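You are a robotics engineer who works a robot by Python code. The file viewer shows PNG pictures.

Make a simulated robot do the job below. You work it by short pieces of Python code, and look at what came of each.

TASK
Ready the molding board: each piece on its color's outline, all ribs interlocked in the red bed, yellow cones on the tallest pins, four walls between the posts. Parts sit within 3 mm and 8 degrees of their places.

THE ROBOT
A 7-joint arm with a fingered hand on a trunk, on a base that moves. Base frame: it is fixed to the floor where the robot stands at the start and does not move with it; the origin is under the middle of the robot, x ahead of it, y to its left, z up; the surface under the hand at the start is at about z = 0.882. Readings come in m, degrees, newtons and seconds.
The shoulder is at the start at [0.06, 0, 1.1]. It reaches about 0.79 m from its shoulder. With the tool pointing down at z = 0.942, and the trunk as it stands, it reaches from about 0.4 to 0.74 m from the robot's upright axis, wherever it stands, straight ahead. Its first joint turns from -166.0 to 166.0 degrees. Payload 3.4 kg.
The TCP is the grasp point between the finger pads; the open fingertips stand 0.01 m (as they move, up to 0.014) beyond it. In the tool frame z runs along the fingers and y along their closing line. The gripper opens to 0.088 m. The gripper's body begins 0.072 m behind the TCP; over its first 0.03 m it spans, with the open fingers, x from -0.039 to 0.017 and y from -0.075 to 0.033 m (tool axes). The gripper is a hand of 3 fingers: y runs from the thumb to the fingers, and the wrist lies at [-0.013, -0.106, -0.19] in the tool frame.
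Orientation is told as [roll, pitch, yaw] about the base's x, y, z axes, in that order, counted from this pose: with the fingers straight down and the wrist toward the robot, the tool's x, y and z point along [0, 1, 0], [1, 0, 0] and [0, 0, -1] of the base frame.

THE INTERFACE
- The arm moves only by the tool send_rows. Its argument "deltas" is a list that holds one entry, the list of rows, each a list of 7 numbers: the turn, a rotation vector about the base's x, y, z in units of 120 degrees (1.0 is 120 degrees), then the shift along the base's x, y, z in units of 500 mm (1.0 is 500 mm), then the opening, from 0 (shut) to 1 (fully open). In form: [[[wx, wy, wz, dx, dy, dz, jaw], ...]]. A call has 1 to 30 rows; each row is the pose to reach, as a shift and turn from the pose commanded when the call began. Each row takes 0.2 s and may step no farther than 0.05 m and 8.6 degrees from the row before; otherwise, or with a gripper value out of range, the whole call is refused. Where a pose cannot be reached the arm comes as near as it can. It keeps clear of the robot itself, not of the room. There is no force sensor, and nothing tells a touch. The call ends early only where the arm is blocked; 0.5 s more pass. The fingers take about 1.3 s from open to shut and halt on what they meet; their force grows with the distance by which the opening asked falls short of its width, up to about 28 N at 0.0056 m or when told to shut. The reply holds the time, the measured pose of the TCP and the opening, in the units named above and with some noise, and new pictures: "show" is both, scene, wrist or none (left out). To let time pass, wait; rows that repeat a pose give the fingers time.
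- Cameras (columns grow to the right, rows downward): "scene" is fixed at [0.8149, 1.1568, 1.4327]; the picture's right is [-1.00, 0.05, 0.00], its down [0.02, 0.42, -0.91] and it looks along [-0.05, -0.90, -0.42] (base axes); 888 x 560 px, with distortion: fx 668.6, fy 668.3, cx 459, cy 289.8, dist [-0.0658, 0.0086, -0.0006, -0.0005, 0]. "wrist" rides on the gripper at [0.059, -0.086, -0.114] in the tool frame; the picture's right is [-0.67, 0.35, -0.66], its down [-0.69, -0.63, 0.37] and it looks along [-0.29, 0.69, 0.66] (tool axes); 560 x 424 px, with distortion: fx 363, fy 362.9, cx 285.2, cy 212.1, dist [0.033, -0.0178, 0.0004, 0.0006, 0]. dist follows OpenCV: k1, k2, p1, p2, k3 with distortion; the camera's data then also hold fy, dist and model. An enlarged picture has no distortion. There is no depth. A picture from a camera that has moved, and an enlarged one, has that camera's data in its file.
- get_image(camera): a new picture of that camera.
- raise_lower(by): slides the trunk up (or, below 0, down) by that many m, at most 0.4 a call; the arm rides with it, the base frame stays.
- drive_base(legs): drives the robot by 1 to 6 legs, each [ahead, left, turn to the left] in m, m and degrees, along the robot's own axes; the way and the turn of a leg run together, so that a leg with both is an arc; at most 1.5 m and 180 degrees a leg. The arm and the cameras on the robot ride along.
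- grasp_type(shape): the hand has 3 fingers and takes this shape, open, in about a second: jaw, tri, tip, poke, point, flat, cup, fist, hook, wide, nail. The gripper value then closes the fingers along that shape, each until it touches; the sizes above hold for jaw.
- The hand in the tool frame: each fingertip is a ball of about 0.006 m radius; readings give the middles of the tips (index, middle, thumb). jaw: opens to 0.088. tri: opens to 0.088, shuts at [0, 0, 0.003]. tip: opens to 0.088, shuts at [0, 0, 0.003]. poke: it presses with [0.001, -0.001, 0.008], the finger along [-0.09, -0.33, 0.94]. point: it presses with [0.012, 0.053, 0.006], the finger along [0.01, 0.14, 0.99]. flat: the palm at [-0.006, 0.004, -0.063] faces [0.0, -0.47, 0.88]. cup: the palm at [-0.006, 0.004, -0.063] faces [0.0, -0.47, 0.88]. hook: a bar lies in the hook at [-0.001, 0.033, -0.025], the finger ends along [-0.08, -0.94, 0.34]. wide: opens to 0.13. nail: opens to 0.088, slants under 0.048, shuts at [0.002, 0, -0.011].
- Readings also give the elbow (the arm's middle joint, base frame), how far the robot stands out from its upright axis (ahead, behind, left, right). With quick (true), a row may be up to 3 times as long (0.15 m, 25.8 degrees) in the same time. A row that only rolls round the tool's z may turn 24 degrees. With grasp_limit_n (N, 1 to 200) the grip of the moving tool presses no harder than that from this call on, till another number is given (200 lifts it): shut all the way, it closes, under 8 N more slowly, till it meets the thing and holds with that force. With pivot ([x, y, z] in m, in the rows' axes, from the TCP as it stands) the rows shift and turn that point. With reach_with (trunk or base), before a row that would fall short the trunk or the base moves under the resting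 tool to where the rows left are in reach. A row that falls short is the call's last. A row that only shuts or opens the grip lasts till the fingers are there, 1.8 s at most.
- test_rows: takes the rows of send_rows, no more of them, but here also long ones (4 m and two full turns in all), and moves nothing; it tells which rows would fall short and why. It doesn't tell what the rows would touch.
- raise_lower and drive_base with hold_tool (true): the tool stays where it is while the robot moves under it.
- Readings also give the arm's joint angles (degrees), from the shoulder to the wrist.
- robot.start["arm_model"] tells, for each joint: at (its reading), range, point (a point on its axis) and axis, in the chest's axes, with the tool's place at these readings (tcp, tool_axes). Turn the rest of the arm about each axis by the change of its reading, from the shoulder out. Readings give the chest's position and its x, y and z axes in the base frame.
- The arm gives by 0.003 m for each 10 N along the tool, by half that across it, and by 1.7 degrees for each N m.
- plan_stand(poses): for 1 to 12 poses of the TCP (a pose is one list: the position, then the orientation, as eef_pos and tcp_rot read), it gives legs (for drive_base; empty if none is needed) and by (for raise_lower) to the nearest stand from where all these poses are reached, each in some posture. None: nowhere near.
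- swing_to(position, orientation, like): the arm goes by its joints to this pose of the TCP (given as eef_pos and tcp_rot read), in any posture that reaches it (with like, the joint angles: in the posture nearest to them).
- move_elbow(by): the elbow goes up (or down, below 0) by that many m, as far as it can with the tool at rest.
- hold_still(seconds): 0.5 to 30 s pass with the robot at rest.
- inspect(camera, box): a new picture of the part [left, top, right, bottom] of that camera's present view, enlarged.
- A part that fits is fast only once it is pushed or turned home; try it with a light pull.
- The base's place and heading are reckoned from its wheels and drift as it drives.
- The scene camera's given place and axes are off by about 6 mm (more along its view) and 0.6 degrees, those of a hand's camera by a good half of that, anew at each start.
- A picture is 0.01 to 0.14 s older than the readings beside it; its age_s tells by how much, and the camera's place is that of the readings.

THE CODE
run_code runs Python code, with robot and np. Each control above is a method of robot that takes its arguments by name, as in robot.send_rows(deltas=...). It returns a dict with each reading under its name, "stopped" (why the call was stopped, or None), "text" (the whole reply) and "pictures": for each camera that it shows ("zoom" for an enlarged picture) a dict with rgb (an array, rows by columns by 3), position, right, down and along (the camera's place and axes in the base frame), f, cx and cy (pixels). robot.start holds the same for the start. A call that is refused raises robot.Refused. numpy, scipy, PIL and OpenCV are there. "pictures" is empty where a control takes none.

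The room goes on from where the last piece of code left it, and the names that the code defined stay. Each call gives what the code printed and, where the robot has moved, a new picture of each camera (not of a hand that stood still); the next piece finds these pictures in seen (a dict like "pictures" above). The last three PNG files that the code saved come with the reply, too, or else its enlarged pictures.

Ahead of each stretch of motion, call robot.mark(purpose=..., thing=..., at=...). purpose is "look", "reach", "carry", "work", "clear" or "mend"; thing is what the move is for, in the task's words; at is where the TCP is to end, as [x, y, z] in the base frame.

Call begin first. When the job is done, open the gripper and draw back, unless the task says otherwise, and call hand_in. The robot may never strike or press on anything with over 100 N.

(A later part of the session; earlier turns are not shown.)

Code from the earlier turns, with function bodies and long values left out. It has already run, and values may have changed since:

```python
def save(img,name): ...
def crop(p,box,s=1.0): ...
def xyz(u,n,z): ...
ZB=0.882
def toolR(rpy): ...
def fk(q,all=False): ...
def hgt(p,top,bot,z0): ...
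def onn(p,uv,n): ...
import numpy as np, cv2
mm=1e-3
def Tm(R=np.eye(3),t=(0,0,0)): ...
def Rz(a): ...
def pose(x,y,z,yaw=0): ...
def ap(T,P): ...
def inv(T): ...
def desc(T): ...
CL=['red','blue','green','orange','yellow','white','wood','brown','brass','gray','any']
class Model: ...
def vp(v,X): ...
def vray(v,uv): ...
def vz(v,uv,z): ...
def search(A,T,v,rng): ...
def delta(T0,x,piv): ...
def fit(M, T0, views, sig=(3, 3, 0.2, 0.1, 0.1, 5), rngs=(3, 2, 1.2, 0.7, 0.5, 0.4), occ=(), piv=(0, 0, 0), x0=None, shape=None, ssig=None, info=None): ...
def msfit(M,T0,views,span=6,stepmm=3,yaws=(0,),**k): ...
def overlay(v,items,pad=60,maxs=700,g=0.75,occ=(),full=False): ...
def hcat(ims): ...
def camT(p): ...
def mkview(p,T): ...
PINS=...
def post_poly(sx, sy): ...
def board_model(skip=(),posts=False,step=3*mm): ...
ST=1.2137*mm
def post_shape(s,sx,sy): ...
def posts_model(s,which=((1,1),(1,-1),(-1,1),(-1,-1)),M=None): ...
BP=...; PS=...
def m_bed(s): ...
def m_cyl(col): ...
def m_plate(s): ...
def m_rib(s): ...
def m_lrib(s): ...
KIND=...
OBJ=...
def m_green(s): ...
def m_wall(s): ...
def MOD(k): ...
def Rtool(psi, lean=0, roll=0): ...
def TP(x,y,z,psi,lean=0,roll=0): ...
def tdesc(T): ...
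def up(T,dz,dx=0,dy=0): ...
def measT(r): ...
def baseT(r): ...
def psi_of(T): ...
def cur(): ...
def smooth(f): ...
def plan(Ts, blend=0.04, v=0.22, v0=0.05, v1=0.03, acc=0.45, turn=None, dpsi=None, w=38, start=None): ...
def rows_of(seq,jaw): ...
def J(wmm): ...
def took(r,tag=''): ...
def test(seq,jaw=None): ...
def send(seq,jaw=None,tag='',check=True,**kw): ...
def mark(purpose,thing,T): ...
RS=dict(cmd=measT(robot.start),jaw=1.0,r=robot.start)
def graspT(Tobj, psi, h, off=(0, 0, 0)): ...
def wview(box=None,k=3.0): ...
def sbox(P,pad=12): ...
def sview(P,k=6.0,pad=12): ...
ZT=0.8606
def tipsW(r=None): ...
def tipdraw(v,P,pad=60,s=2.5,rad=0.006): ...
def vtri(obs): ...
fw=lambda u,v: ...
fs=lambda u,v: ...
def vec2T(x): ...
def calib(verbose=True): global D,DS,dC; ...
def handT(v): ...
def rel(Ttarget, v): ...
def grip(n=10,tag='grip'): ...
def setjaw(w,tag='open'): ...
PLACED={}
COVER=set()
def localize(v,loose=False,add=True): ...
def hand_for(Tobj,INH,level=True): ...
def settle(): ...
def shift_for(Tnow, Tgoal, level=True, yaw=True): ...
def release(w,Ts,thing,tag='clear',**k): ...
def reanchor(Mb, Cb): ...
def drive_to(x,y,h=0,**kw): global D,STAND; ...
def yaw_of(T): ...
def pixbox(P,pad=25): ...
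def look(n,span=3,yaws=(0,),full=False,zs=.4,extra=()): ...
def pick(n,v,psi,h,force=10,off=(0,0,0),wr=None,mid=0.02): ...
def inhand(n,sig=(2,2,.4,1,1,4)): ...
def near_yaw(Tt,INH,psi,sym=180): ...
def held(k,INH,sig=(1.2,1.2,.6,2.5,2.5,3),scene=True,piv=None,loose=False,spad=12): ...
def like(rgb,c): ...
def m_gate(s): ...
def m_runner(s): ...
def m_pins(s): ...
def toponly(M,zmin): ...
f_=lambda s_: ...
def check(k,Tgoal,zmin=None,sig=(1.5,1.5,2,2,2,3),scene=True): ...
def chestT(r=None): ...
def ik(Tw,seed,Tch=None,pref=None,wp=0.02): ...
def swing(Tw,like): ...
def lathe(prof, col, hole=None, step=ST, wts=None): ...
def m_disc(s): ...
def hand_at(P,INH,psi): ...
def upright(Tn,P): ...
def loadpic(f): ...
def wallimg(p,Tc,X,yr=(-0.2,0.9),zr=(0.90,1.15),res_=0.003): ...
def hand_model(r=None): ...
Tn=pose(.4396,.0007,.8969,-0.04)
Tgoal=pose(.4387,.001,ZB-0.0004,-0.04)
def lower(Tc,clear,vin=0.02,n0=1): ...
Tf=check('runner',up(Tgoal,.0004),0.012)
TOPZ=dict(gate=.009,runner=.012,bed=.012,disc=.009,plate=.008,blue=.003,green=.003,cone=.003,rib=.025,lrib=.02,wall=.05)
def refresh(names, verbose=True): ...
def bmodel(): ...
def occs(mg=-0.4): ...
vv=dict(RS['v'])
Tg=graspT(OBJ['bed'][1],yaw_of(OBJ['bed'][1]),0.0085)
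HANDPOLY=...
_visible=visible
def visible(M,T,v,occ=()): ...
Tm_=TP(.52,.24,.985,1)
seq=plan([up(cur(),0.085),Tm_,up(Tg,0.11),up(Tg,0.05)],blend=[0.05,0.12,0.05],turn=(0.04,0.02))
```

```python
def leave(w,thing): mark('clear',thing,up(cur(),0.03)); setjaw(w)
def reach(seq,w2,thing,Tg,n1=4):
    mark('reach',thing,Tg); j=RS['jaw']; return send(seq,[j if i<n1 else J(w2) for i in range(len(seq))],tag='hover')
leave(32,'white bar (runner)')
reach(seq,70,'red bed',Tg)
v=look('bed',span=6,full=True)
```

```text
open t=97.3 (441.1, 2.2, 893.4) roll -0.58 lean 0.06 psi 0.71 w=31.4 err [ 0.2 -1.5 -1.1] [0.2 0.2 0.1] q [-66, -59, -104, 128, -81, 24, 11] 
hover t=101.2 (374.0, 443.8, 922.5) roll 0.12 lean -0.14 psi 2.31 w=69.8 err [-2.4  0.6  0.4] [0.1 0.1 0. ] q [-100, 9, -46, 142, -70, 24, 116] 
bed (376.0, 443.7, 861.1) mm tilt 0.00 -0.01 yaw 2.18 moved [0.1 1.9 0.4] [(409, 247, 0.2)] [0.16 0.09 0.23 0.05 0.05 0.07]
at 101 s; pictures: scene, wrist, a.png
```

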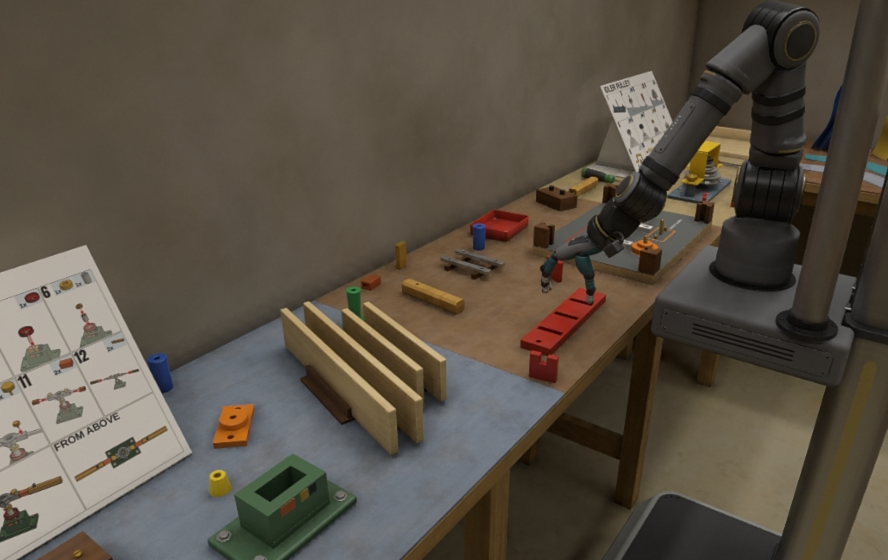

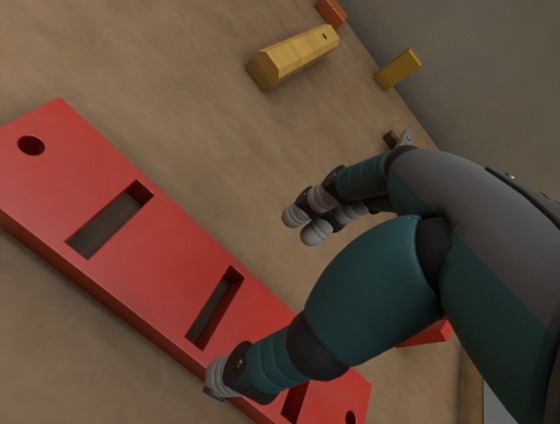

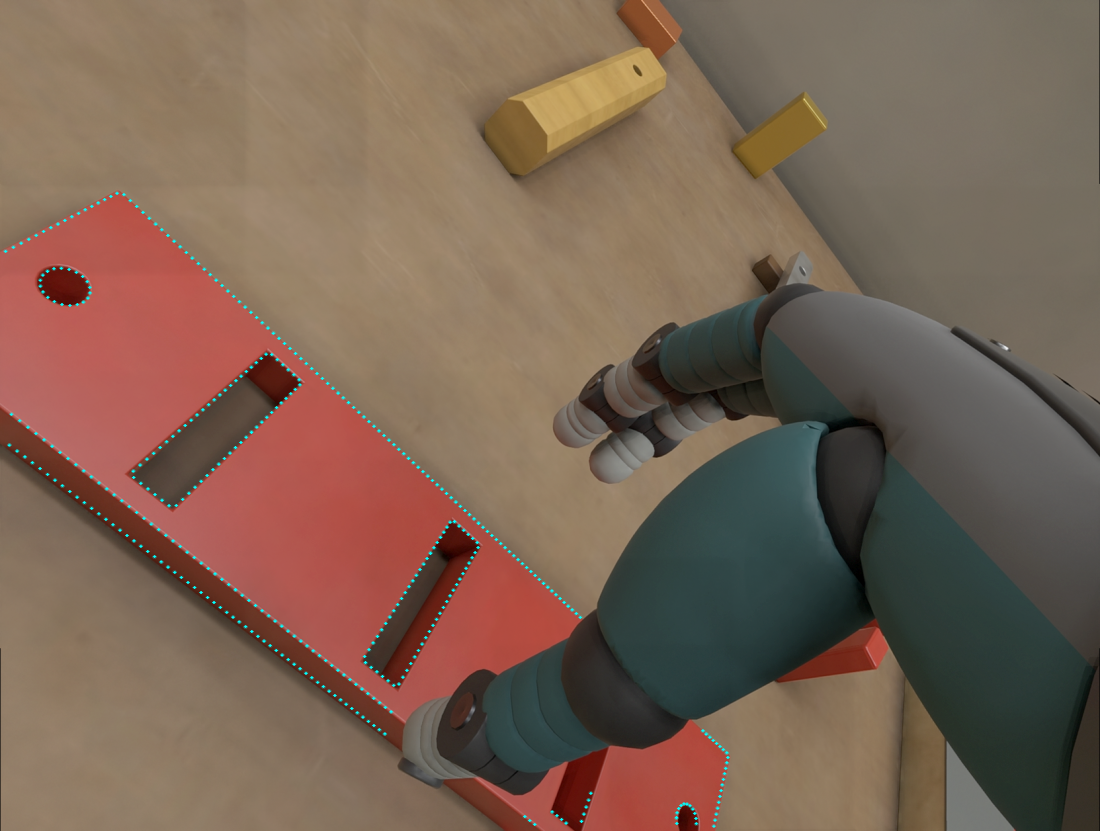

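```python
def m_bed(s):
    L,Wd,H,hp,hr,sp,sl,sw,dr=s;M=Model('red',ST*1.5);M.box((-Wd/2,-L/2,0),(Wd/2,L/2,H))
    for k in (-1,1): M.hole(0,k*hp,H,hr)
    for k in (-1,0,1): M.slot(0,k*sp,H,sl/2,sw/2)
    A=np.vstack(M.E); f=(1-A[:,2]/H)*dr; A[:,0]+=f*A[:,0]/(Wd/2); A[:,1]+=f*A[:,1]/(L/2); M.E=[A]
    return M
s0=np.array([239.7,55.6,14.5,108,4.5,65,45.3,11,0.0])*mm
o=fit(m_bed,OBJ['bed'][1],[v],sig=(3,3,3,.3,.3,2),shape=s0,ssig=np.array([1,1,2,.01,.3,.5,1,.5,1])*mm,rngs=(1.5,1,.7,.5,.4,.3)); print(desc(o['T']),o['shape']/mm,o['stats'])
s=sview(ap(o['T'],m_bed(s0).all(np.array([0,0,1.]))[:,:3])); s['occ']=v['occ']
o2=fit(m_bed,pose(.376,.4417,ZT,2.29),[s],sig=(3,3,3,.05,.05,2),shape=o['shape'],ssig=np.array([1,1,2,.01,.3,.5,1,.5,1])*mm,rngs=(1.5,1,.7,.5,.4,.3)); print(desc(o2['T']),o2['shape']/mm,o2['stats'])
save(hcat([overlay(crop(v,[0,250,800,1100]),[(m_bed(o['shape']),o['T'],(0,255,255))],pad=20,maxs=800) if False else overlay(v,[(m_bed(o['shape']),o['T'],(0,255,255))],pad=20,maxs=900),overlay(s,[(m_bed(o2['shape']),o2['T'],(0,255,255))],pad=20,maxs=700)]),'a.png')
```

```text
(375.4, 443.7, 861.1) mm tilt 0.03 -0.01 yaw 2.22 [239.6533  55.4293  14.9867 108.       4.7006  65.0864  45.4827  11.531    0.3529] [(407, 407, 0.05)]
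(375.5, 442.5, 859.5) mm tilt -0.00 -0.00 yaw 2.29 [239.9594  55.7306  15.5404 108.       4.5962  65.0359  45.3653  11.1215  -0.0814] [(693, 662, 0.04)]
at 101 s; pictures: a.png
```

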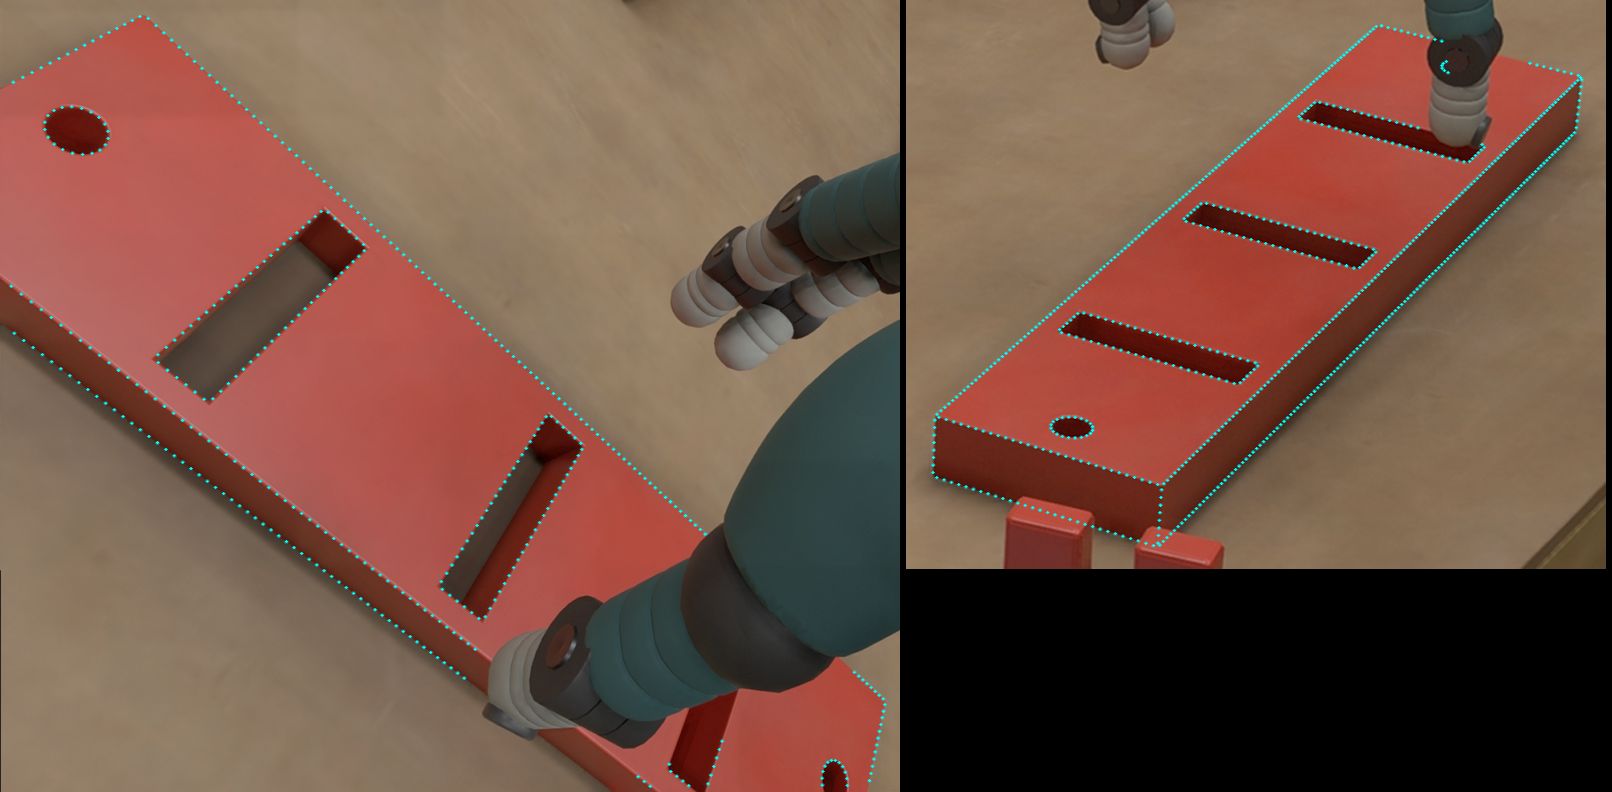

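```python
KIND['bed']=[m_bed,np.array([239.8,55.6,15.4,108,4.65,65.05,45.4,11.3,0.05])*mm]
o=fit(MOD('bed'),o['T'],[v],sig=(3,3,1,.1,.1,2)); OBJ['bed'][1]=o['T']; print(desc(o['T']),o['stats'])
INH=pick('bed',v,yaw_of(OBJ['bed'][1]),0.009,24,wr=(42,58),mid=0.025)
Tt=near_yaw(pose(.509,.020,ZB,0),INH,0); Th=hand_for(Tt,INH); print(tdesc(Th))
mark('carry','red bed to its red outline',Th)
Tm_=TP(.52,.25,.98,1)
send(plan([up(cur(),0.10),Tm_,up(Th,0.085),up(Th,0.0175)],blend=[0.05,0.12,0.045],turn=(0.05,0.04),v=0.2),tag='carry')
v,Ta,Tb=held('bed',INH,sig=(2,2,1.5,3,3,2))
for k in (-1,1): print('hole',ap(Tb,(0,k*.108,0))/mm)
```

```text
(375.4, 443.7, 860.6) mm tilt 0.04 0.00 yaw 2.23 [(407, 400, 0.11)]
down t=102.6 (376.6, 443.7, 873.6) roll 0.12 lean -0.14 psi 2.31 w=69.8 err [-0.7 -1.  -0.2] [0.1 0.1 0.1] q [-102, 26, -49, 141, -88, 11, 144] 
grip t=104.3 (376.3, 443.5, 873.4) roll 0.12 lean -0.14 psi 2.31 w=46.3 err [-1.  -1.1 -0.4] [0.1 0.1 0.1] q [-102, 26, -49, 141, -88, 11, 144] 
  tips [[4.3, 30.1, 3.1], [-9.8, 30.5, 3.1], [0.4, -33.6, 2.5]]
in hand (375.1, 443.3, 859.9) mm tilt -0.05 0.06 yaw 2.01 [(417, 404, 0.08)] | (-0.6, -1.0, 11.8) mm tilt 179.81 0.12 yaw 90.42
(510.0, 20.6, 893.8) roll 0.00 lean -0.00 psi 0.42
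carry t=108.2 (508.9, 21.1, 910.6) roll 0.32 lean -0.24 psi 0.51 w=44.9 err [-1.1  0.5 -0.7] [0.3 0.2 0.1] q [-83, -54, -109, 118, -73, 23, 16] 
board fix [0.6  0.57 0.04] [-0.02  0.1   0.02] [(596, 308, 0.11)] sd [0.09 0.11 0.28 0.07 0.21 0.04]
dC [ 0.22 -1.46 -2.17] [ 0.21 -0.15 -0.16] z 0.63 D (5.9, -3.6, 0.6) mm tilt 0.04 0.02 yaw 39.04 last res [-0.43 -0.39 -0.01  0.02 -0.09 -0.01 -0.39  0.93 -0.27]
wrist (508.6, 20.7, 898.3) mm tilt -0.66 0.46 yaw 0.43 [(421, 407, 0.08)] [0.09 0.06 0.09 0.06 0.16 0.06] shift [ 0.1 -0.   0.1]
both  (508.6, 20.7, 898.1) mm tilt -0.62 -0.06 yaw 0.54 [(420, 351, 0.12), (615, 595, 0.1)] [0.06 0.05 0.05 0.03 0.09 0.04]
hole [509.5978 -87.3196 899.3203]
hole [507.558  128.6581 896.9776]
at 108 s; pictures: scene, wrist, a.png
```

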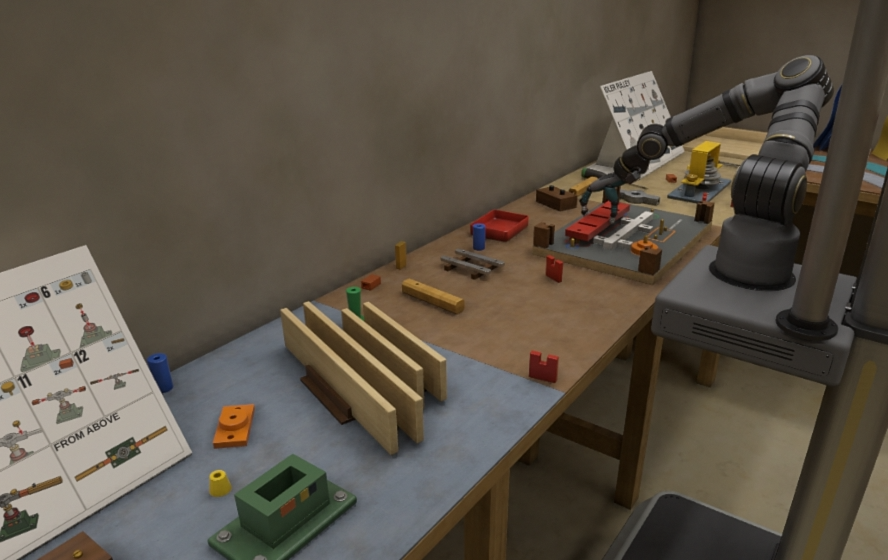

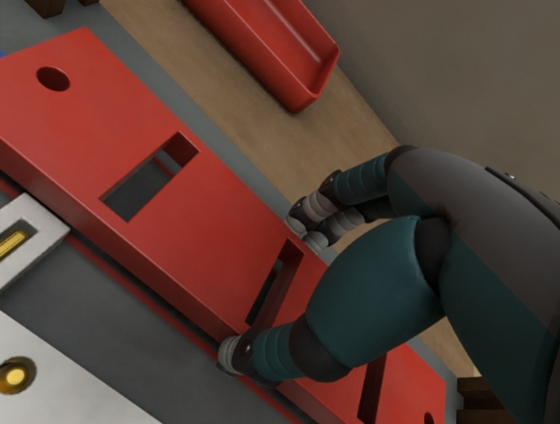

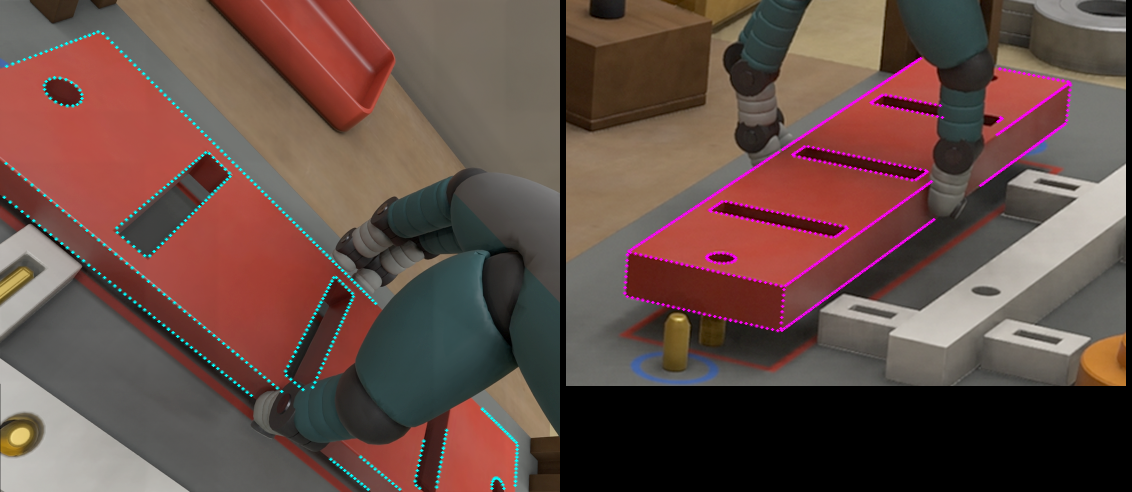

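```python
Tgoal=pose(.5093,.020,ZB-0.0003,0)
lower(shift_for(Tb,Tgoal,level=False),0.0148,vin=0.016,n0=2)
Tf=check('bed',up(Tgoal,.0006),0.012)
```

```text
lower t=110.0 (510.3, 19.6, 894.4) roll 0.91 lean -0.34 psi -0.06 w=45.0 err [-0.6 -0.3 -0.4] [0.3 0.3 0. ] q [-86, -54, -113, 118, -75, 20, 18] 
board fix [-0.03 -0.45 -0.14] [-0.01  0.01  0.11] [(523, 220, 0.16)] sd [0.18 0.12 0.37 0.1  0.23 0.08]
dC [ 0.25 -1.44 -2.18] [ 0.22 -0.16 -0.18] z 0.61 D (5.8, -3.7, 0.6) mm tilt 0.04 0.02 yaw 39.04 last res [ 0.02  0.3   0.13  0.01 -0.01 -0.09 -0.39  0.94 -0.29]
check (509.3, 20.0, 882.4) mm tilt 0.02 -0.10 yaw -0.01 [(355, 285, 0.15), (459, 451, 0.1)] [0.07 0.05 0.05 0.03 0.09 0.05]
at 110 s; pictures: scene, wrist, a.png
```

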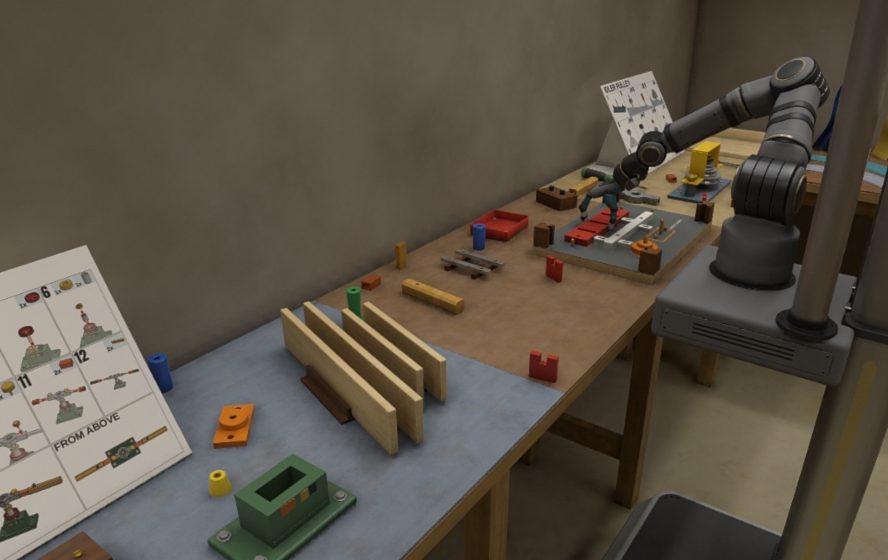

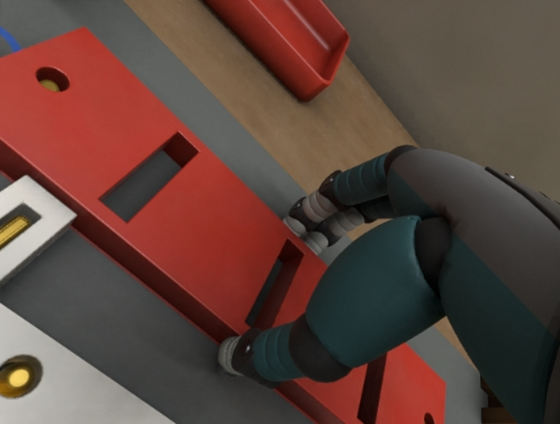

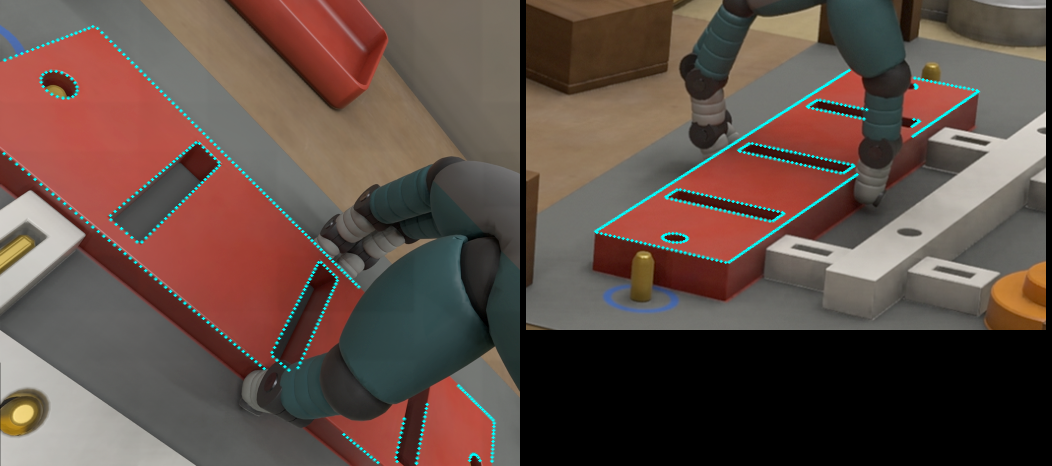

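```python
PLACED['bed']=('bed',Tf); COVER.add('bed')
def m_tube(col):
    def f(s):
        r0,r1,H,hr,c=s
        return lathe([(r0,c),(r1,H-c),(r1-c,H),(hr+c,H),(hr,H-c)],col,wts=[.6,1,1,1,1])
    return f
KIND['blue']=[m_tube('blue'),np.array([14,14,54,4.55,.8])*mm]; KIND['cone']=[m_tube('yellow'),np.array([13.5,9.5,22.4,4.55,.8])*mm]
OBJ['blue1'][1]=pose(.7004,.2379,ZT-.0003)
Tg=graspT(OBJ['blue1'][1],0,0.040)
leave(66,'red bed')
seq=plan([up(cur(),0.08),up(Tg,0.075),up(Tg,0.036)],blend=0.045,turn=(0.04,0.02))
reach(seq,44,'blue cylinder',Tg)
v=look('blue1',span=3)
s=sview([OBJ['blue1'][1][:3,3]+[0,0,.03]]); s['occ']=v['occ']
o=fit(KIND['blue'][0],OBJ['blue1'][1],[v],sig=(3,3,.3,.05,.05,.001),shape=KIND['blue'][1],ssig=np.array([.5,.5,1,.2,.2])*mm,rngs=(1,.7,.5,.4,.3)); print(desc(o['T']),o['shape']/mm,o['stats'])
o2=fit(KIND['blue'][0],pose(.7004,.2379,ZT-.0003),[s],sig=(3,3,.3,.05,.05,.001),shape=KIND['blue'][1],ssig=np.array([.5,.5,1,.2,.2])*mm,rngs=(1.5,1,.7,.5,.4)); print(desc(o2['T']),o2['shape']/mm,o2['stats'])
save(hcat([overlay(v,[(KIND['blue'][0](o['shape']),o['T'],(255,255,0))],pad=30,maxs=500),overlay(s,[(KIND['blue'][0](o2['shape']),o2['T'],(255,255,0))],pad=20,maxs=500)]),'a.png')
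```

```text
open t=111.2 (510.1, 19.6, 894.6) roll 1.01 lean -0.34 psi -0.06 w=68.5 err [-0.8 -0.2 -0.2] [0.4 0.3 0. ] q [-86, -54, -113, 118, -75, 20, 18] 
hover t=114.7 (700.1, 239.3, 938.3) roll 0.11 lean -0.14 psi -0.06 w=43.1 err [-0.8 -0.1 -1. ] [ 0.1  0.1 -0.1] q [-144, -57, -122, 83, -78, 38, 47] 
blue1 (701.4, 237.7, 860.4) mm tilt -0.00 0.00 yaw -0.00 moved [ 1.  -0.2  0.1] [(268, 217, 0.11)] [0.24 0.16 0.34 0.05 0.05 0.  ]
(701.0, 238.0, 860.4) mm tilt -0.00 0.00 yaw -0.00 [14.0502 13.9457 54.5999  4.5638  0.7713] [(268, 231, 0.1)]
(700.0, 238.8, 860.3) mm tilt 0.00 -0.00 yaw -0.00 [13.7785 14.1054 55.0553  4.497   0.7204] [(273, 237, 0.17)]
at 115 s; pictures: scene, wrist, a.png
```

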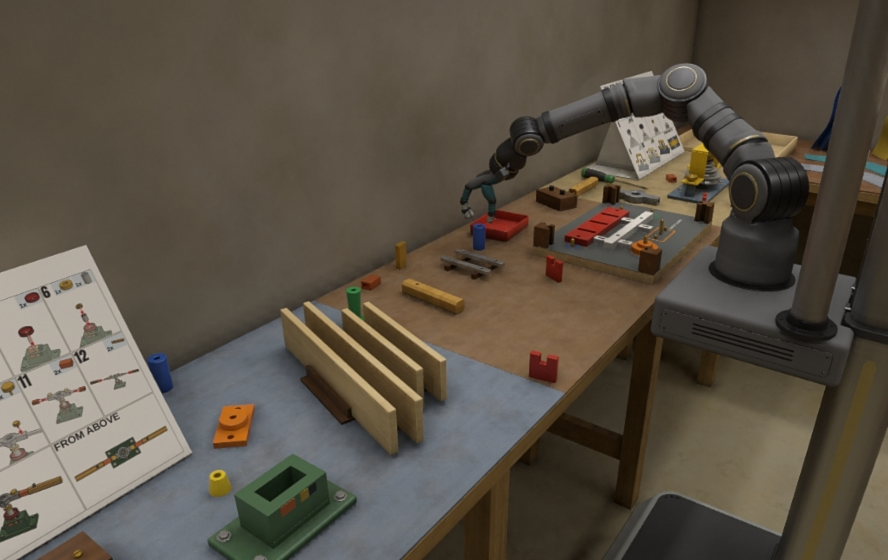

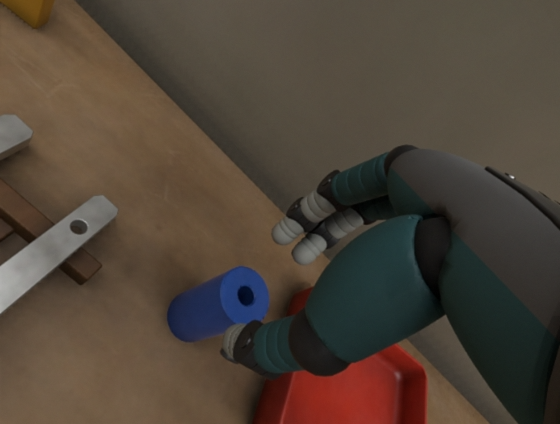

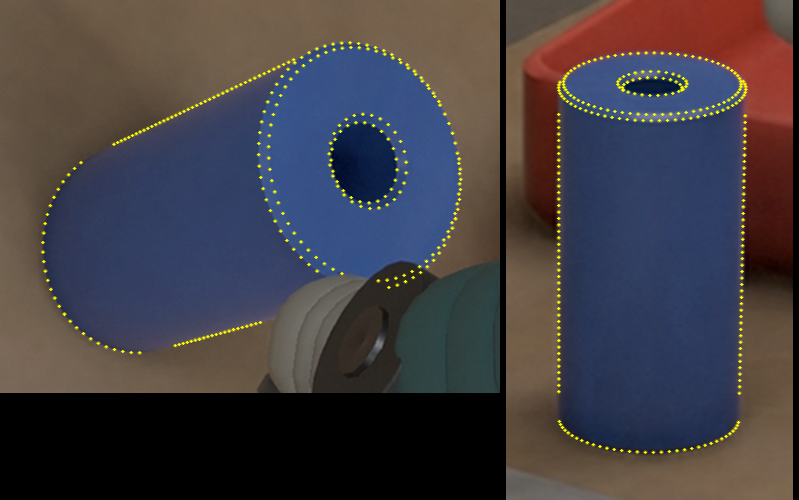

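```python
KIND['blue'][1]=np.array([14,14,55,4.55,.78])*mm
o=fit(MOD('blue'),o['T'],[v],sig=(3,3,.5,.05,.05,.001)); OBJ['blue1'][1]=o['T']
INH=pick('blue1',v,0,0.040,12,wr=(15,30),mid=0.022)
Th=hand_at((.509,-.115,ZB),INH,-12); print(tdesc(Th))
mark('carry','blue cylinder to its blue outline',Th)
send(plan([up(cur(),0.095),up(Th,0.07),up(Th,0.0245)],blend=0.04,turn=(0.04,0.03)),tag='carry')
v,Ta,Tb=held('blue',INH,sig=(1.5,1.5,1,3,3,3))
```

```text
down t=115.7 (701.4, 238.3, 906.7) roll 0.11 lean -0.14 psi -0.16 w=43.1 err [-1.1 -1.2  1. ] [ 0.1  0.1 -0.2] q [-144, -63, -122, 82, -86, 38, 51] 
grip t=117.3 (701.2, 238.4, 906.6) roll 0.21 lean -0.04 psi -0.16 w=19.9 err [-1.3 -1.1  0.9] [ 0.2  0.  -0.2] q [-144, -63, -122, 82, -86, 38, 51] 
  tips [[4.7, 15.6, 4.6], [-11.0, 16.3, 3.3], [-0.1, -17.5, 3.0]]
in hand (700.6, 238.5, 860.1) mm tilt -0.09 2.18 yaw -0.00 [(200, 190, 0.13)] | (-2.2, -1.0, 43.2) mm tilt 179.73 -1.97 yaw 89.91
(510.4, -113.1, 925.2) roll 0.00 lean -0.00 psi -12.00
carry t=121.3 (511.1, -112.6, 948.8) roll 0.01 lean -0.04 psi -11.96 w=18.8 err [ 0.6  0.5 -0.9] [0. 0. 0.] q [-80, -64, -104, 97, -67, 38, 4] 
board fix [ 0.26  0.64 -0.67] [ 0.02 -0.01 -0.02] [(450, 346, 0.15)] sd [0.26 0.21 0.41 0.2  0.23 0.12]
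dC [ 0.19 -1.47 -2.21] [ 0.2  -0.14 -0.15] z 0.61 D (5.9, -3.9, 0.6) mm tilt 0.04 0.02 yaw 39.08 last res [-0.13 -0.48  0.63 -0.02  0.01  0.02 -0.38  0.89 -0.3 ]
wrist (508.9, -113.2, 905.2) mm tilt 0.28 1.90 yaw -11.85 [(198, 175, 0.08)] [0.29 0.27 0.44 0.28 0.29 0.  ] shift [-0.1  0.  -0.7]
both  (508.9, -113.4, 904.8) mm tilt 0.27 2.08 yaw -11.85 [(197, 174, 0.08), (208, 103, 0.32)] [0.11 0.12 0.12 0.24 0.22 0.  ]
at 121 s; pictures: scene, wrist, a.png
```

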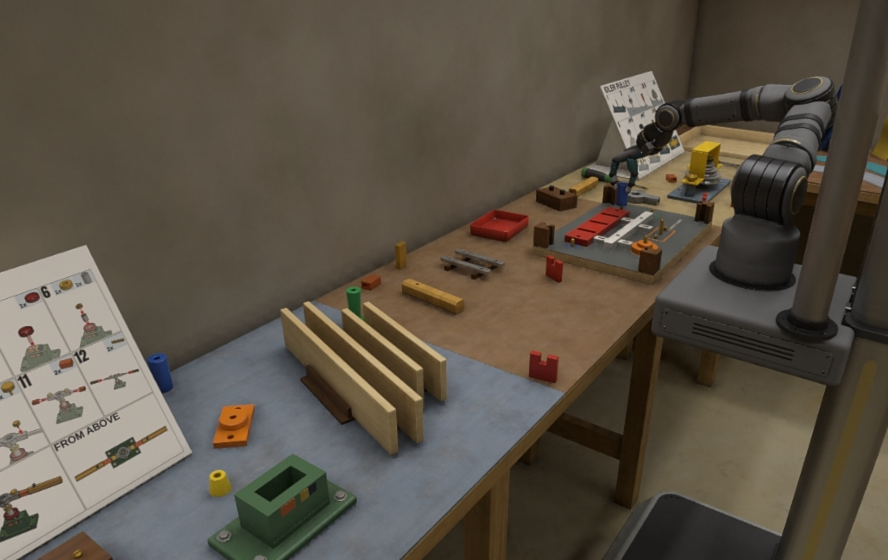

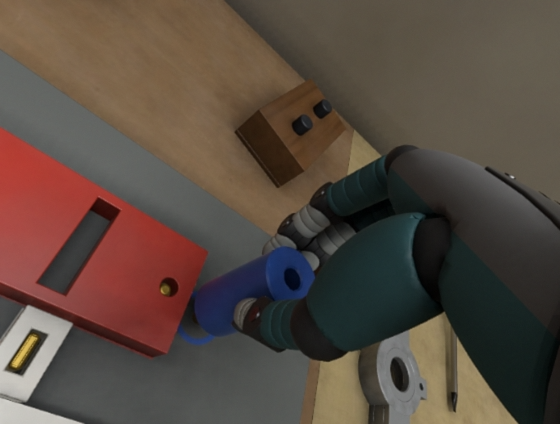

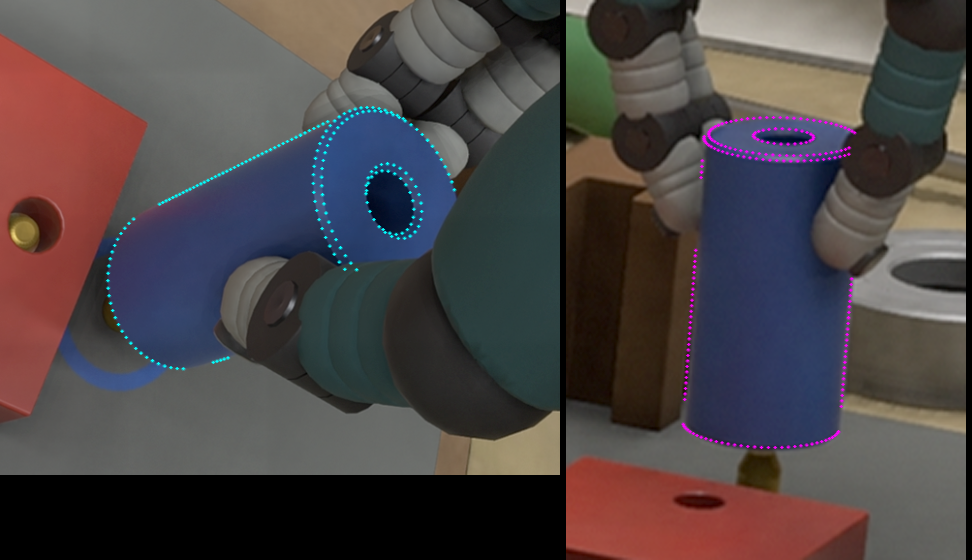

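```python
Tgoal=upright(Tb,(.509,-.1153,ZB-0.0004))
lower(shift_for(Tb,Tgoal,level=False),0.0205,vin=0.02,n0=2)
Tf=check('blue',up(Tgoal,.0004))
```

```text
lower t=123.1 (508.6, -114.9, 927.1) roll 0.21 lean 1.85 psi -11.92 w=18.3 err [-0.5 -0.6  0.6] [0.5 0.1 0.1] q [-79, -65, -107, 99, -70, 32, 5] 
board fix [-0.2  -0.19  0.34] [ 0.07 -0.03 -0.13] [(429, 366, 0.14)] sd [0.2  0.15 0.34 0.2  0.23 0.14]
dC [ 0.23 -1.47 -2.21] [ 0.21 -0.15 -0.16] z 0.6 D (5.9, -3.6, 0.6) mm tilt 0.04 0.02 yaw 39.05 last res [ 0.13  0.17 -0.31 -0.07  0.02  0.11 -0.38  0.91 -0.31]
check (509.7, -115.6, 882.4) mm tilt 0.45 -0.60 yaw -11.86 [(184, 80, 0.17), (168, 84, 0.32)] [0.32 0.71 0.2  0.6  0.35 0.  ]
at 123 s; pictures: scene, wrist, a.png
```

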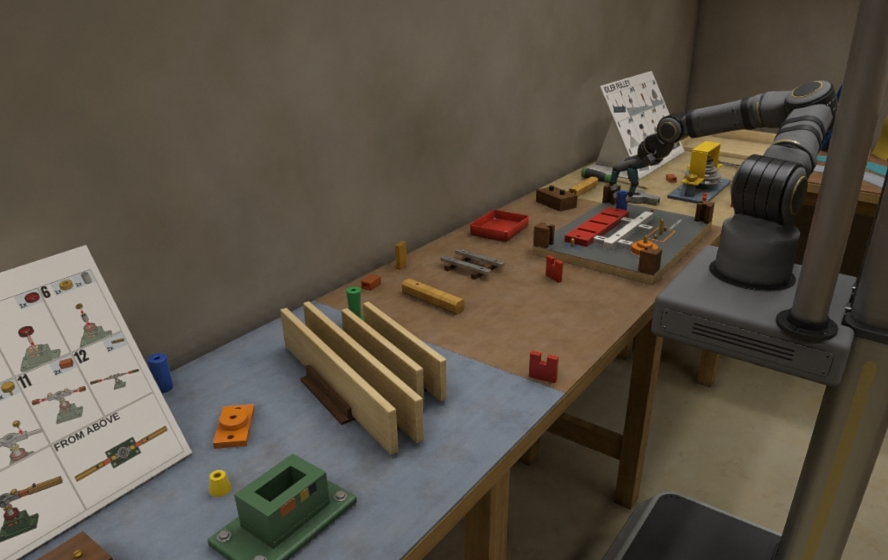

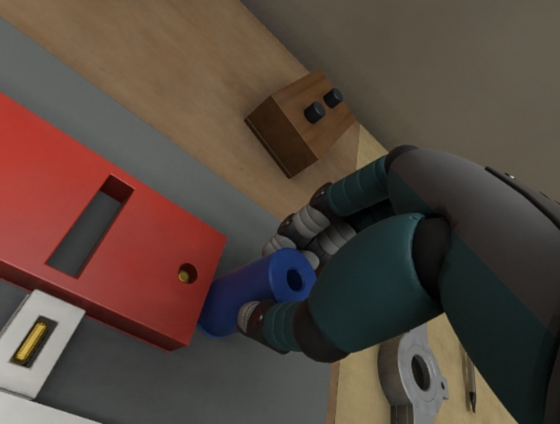

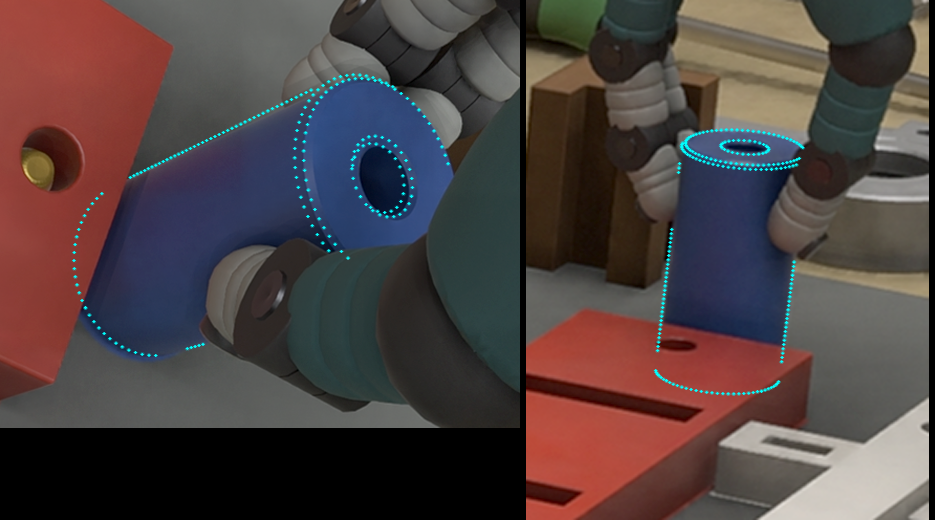

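```python
PLACED['blueR']=('blue',pose(.509,-.1153,ZB)); COVER.add('blueR')
T_=up(cur(),0.075); T_[:3,:3]=Rtool(psi_of(cur()))
release(42,[T_],'blue cylinder',v0=0.04,v1=0.08,turn=(0.03,0))
s=sview([(.509,-.115,.91)]); s['occ']=[]
best=None
for dz in (0,.7,1.4):
    o=fit(toponly(MOD('blue'),.05),pose(.509,-.115,ZB+dz*mm),[s],sig=(1,.3,1,.01,.01,.001),rngs=(.6,.5,.4)); print(desc(o['T']),o['stats'],round(o['score']))
Tg=graspT(OBJ['plate'][1],yaw_of(OBJ['plate'][1])-90,0.0165)
mark('reach','orange plate',Tg)
drive_to(0.06,0.80)
qa=np.array(RS['r']['joint angles']); Te=up(Tg,0.11)
for seed in ([-40,40,-15,80,0,40,60],[-60,45,-40,80,0,40,80]):
    qb,e=ik(Te,seed,wp=0.1); print(np.round(qb),round(e,2),[np.round(ap(chestT(),fk(np.radians(qa+(qb-qa)*t))[0]),2).tolist() for t in (.2,.4,.6,.8)])
save(overlay(s,[(MOD('blue'),o['T'],(255,255,0))],pad=30,maxs=400),'a.png')
```

```text
clear t=125.9 (507.8, -113.2, 1001.3) roll 0.01 lean -0.24 psi -12.05 w=38.7 err [-1.2  1.2 -0.2] [ 0.1  0.2 -0.1] q [-78, -60, -98, 95, -61, 44, 1] 
(509.0, -115.0, 882.1) mm tilt 0.00 -0.00 yaw -0.00 [(223, 137, 0.27)] 96
(509.0, -115.0, 882.2) mm tilt 0.00 -0.00 yaw -0.00 [(223, 137, 0.27)] 96
(509.1, -115.0, 883.3) mm tilt 0.00 -0.00 yaw -0.00 [(223, 61, 0.37)] 37
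drive t=129.3 (507.8, 470.9, 1001.2) roll 0.11 lean -0.04 psi -12.35 w=38.7 err [0.  0.1 0.2] [ 0.1  0.  -0.1] q [-78, -60, -98, 95, -61, 44, 1] 
  base (56.7, 802.6, 0.8) mm tilt 0.02 0.04 yaw 0.25
[-55.  42. -34.  80. -17.  56.  85.] 0.0 [[0.53, 0.51, 1.17], [0.57, 0.62, 1.27], [0.61, 0.77, 1.27], [0.63, 0.9, 1.16]]
[-61.  45. -45.  80.  -6.  55.  78.] 0.0 [[0.54, 0.51, 1.16], [0.57, 0.62, 1.25], [0.61, 0.77, 1.25], [0.63, 0.9, 1.16]]
at 129 s; pictures: scene, wrist, a.png
```

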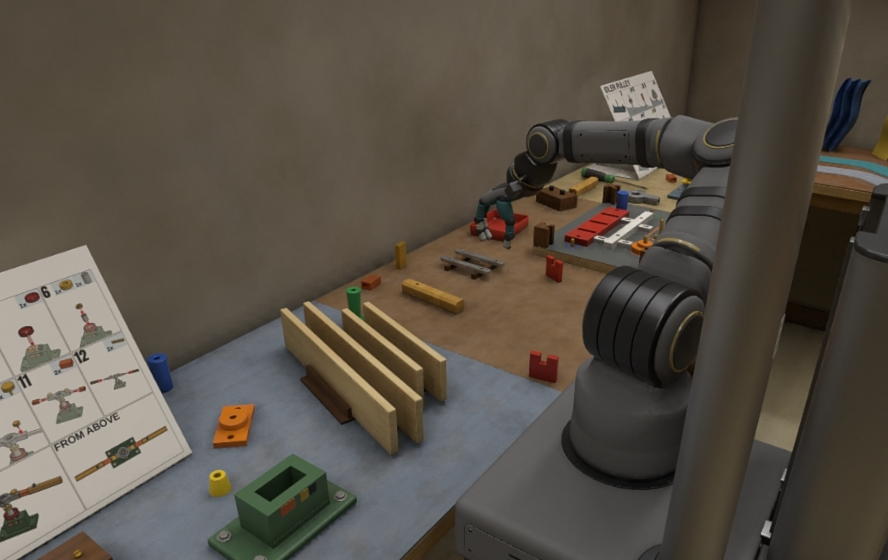

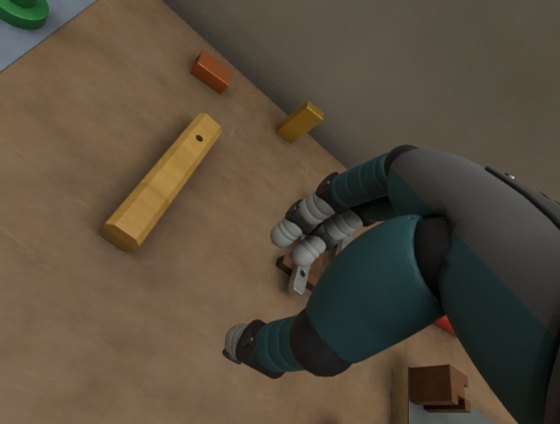

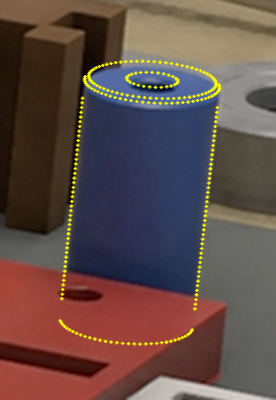

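```python
for mid in (None,TP(.48,.78,1.0,-20),TP(.45,.80,1.02,-15)):
    seq=plan(([mid] if mid is not None else [])+[up(Tg,0.11),up(Tg,0.04)],blend=([0.15] if mid is not None else [])+[0.06],turn=(0,0.03)); print(len(seq),test(seq+plan([Tg],start=seq[-1])))
for seed in ([-110,45,-90,80,0,40,80],[-90,45,-80,80,0,40,80],[-160,-60,-140,80,-60,40,40]):
    qb,e=ik(Te,seed,wp=0.1); print(np.round(qb),round(e,2),[np.round(ap(chestT(),fk(np.radians(qa+(qb-qa)*t))[0]),2).tolist() for t in (.2,.4,.6,.8)])
save(np.zeros((8,8,3),np.uint8),'a.png')
```

```text
TEST: would fall short: row 14, 15, 16, 17, 18, 19 (row 14: joint 1, 2 at its end (1 is at the shoulder); short by 0.017 m and 0.0 degrees; another posture of the arm reaches the last pose; with reach_with the robot looks for a place from which the rows are in reach)
16 False
16 True
17 True
[-71.  56. -64.  80.  16.  55.  66.] 0.0 [[0.53, 0.51, 1.14], [0.57, 0.63, 1.23], [0.6, 0.77, 1.23], [0.62, 0.9, 1.15]]
[-69.  53. -61.  80.  11.  55.  68.] 0.0 [[0.54, 0.51, 1.15], [0.57, 0.62, 1.24], [0.61, 0.77, 1.24], [0.62, 0.9, 1.15]]
[-164.  -76.  -90.   84. -111.  104.  109.] 5.97 [[0.57, 0.57, 0.99], [0.6, 0.67, 0.98], [0.62, 0.77, 0.98], [0.63, 0.88, 0.98]]
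at 129 s; pictures: scene, wrist, a.png
```

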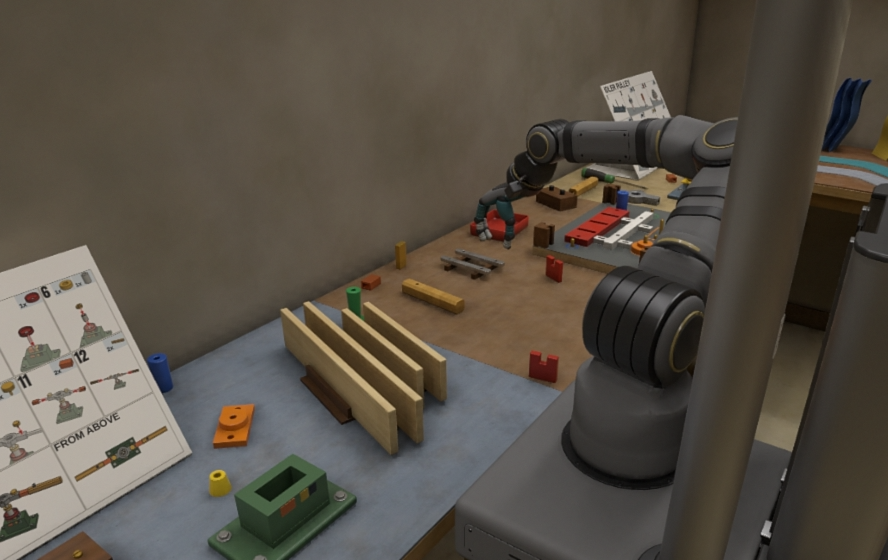

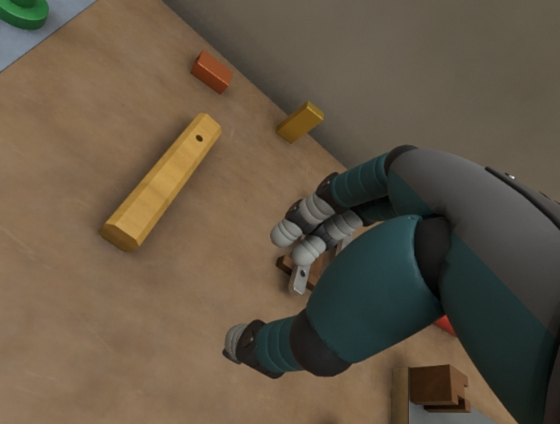

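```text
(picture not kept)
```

```python
seq=plan([TP(.48,.78,1.0,-20),up(Tg,0.11),up(Tg,0.04)],blend=[0.15,0.06],turn=(0,0.03))
reach(seq,52,'orange plate',Tg,n1=0)
v=look('plate',span=6)
def m_plate(s):
    L,Wd,h0,r1,h1,hp,hr,c,rb=s;M=Model('orange',ST);M.box((-Wd/2,-L/2,0),(Wd/2,L/2,h0))
    for k in (-1,1): M.hole(0,k*hp,h0,hr)
    B=lathe([(rb,h0),(r1,h1-c),(r1-c,h1),(hr+c,h1),(hr,h1-c)],'orange',wts=[.3,1,1,1,1]); M.E+=B.E; M.fr+=B.fr; M.solids+=B.solids
    return M
s0=np.array([83.8,43.8,9.8,18.5,19.8,32,4.55,.8,19])*mm; sg_=np.array([.5,.5,1,1,1,.01,.2,.2,1])*mm
s=sview([OBJ['plate'][1][:3,3]],pad=30); s['occ']=v['occ']
o2=fit(m_plate,pose(.6085,.9834,ZT-.0005,43.66),[s],sig=(3,3,1,.05,.05,2),shape=s0,ssig=sg_,rngs=(1.5,1,.7,.5,.4,.3)); print(desc(o2['T']),o2['shape']/mm,o2['stats'])
o=fit(m_plate,OBJ['plate'][1],[v],sig=(3,3,1.5,.1,.1,2),shape=o2['shape'],ssig=sg_*.3,rngs=(1.5,1,.7,.5,.4,.3)); print(desc(o['T']),o['shape']/mm,o['stats'])
save(hcat([overlay(v,[(m_plate(o['shape']),o['T'],(0,255,255))],pad=20,maxs=600),overlay(s,[(m_plate(o2['shape']),o2['T'],(0,255,255))],pad=20,maxs=600)]),'a.png')
```

```text
hover t=133.6 (609.9, 985.1, 922.0) roll -0.12 lean -0.44 psi -46.25 w=53.0 err [-0.1  1.   1.9] [0.2 0.4 0.1] q [-58, 51, -40, 82, -7, 47, 84] 
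plate (612.7, 980.3, 860.2) mm tilt 0.00 -0.00 yaw 43.31 moved [ 4.2 -3.1 -0.4] [(521, 469, 0.12)] [0.06 0.13 0.2  0.05 0.05 0.12]
(608.9, 983.2, 860.3) mm tilt -0.00 0.00 yaw 43.69 [83.8985 43.7369  9.496  18.9689 19.7594 32.      4.5536  0.8031 19.808 ] [(600, 551, 0.1)]
(612.8, 979.9, 859.6) mm tilt 0.02 -0.00 yaw 43.29 [83.8816 43.7242  9.5362 19.0045 19.801  32.      4.5672  0.8005 19.8141] [(647, 592, 0.1)]
at 134 s; pictures: scene, wrist, a.png
```

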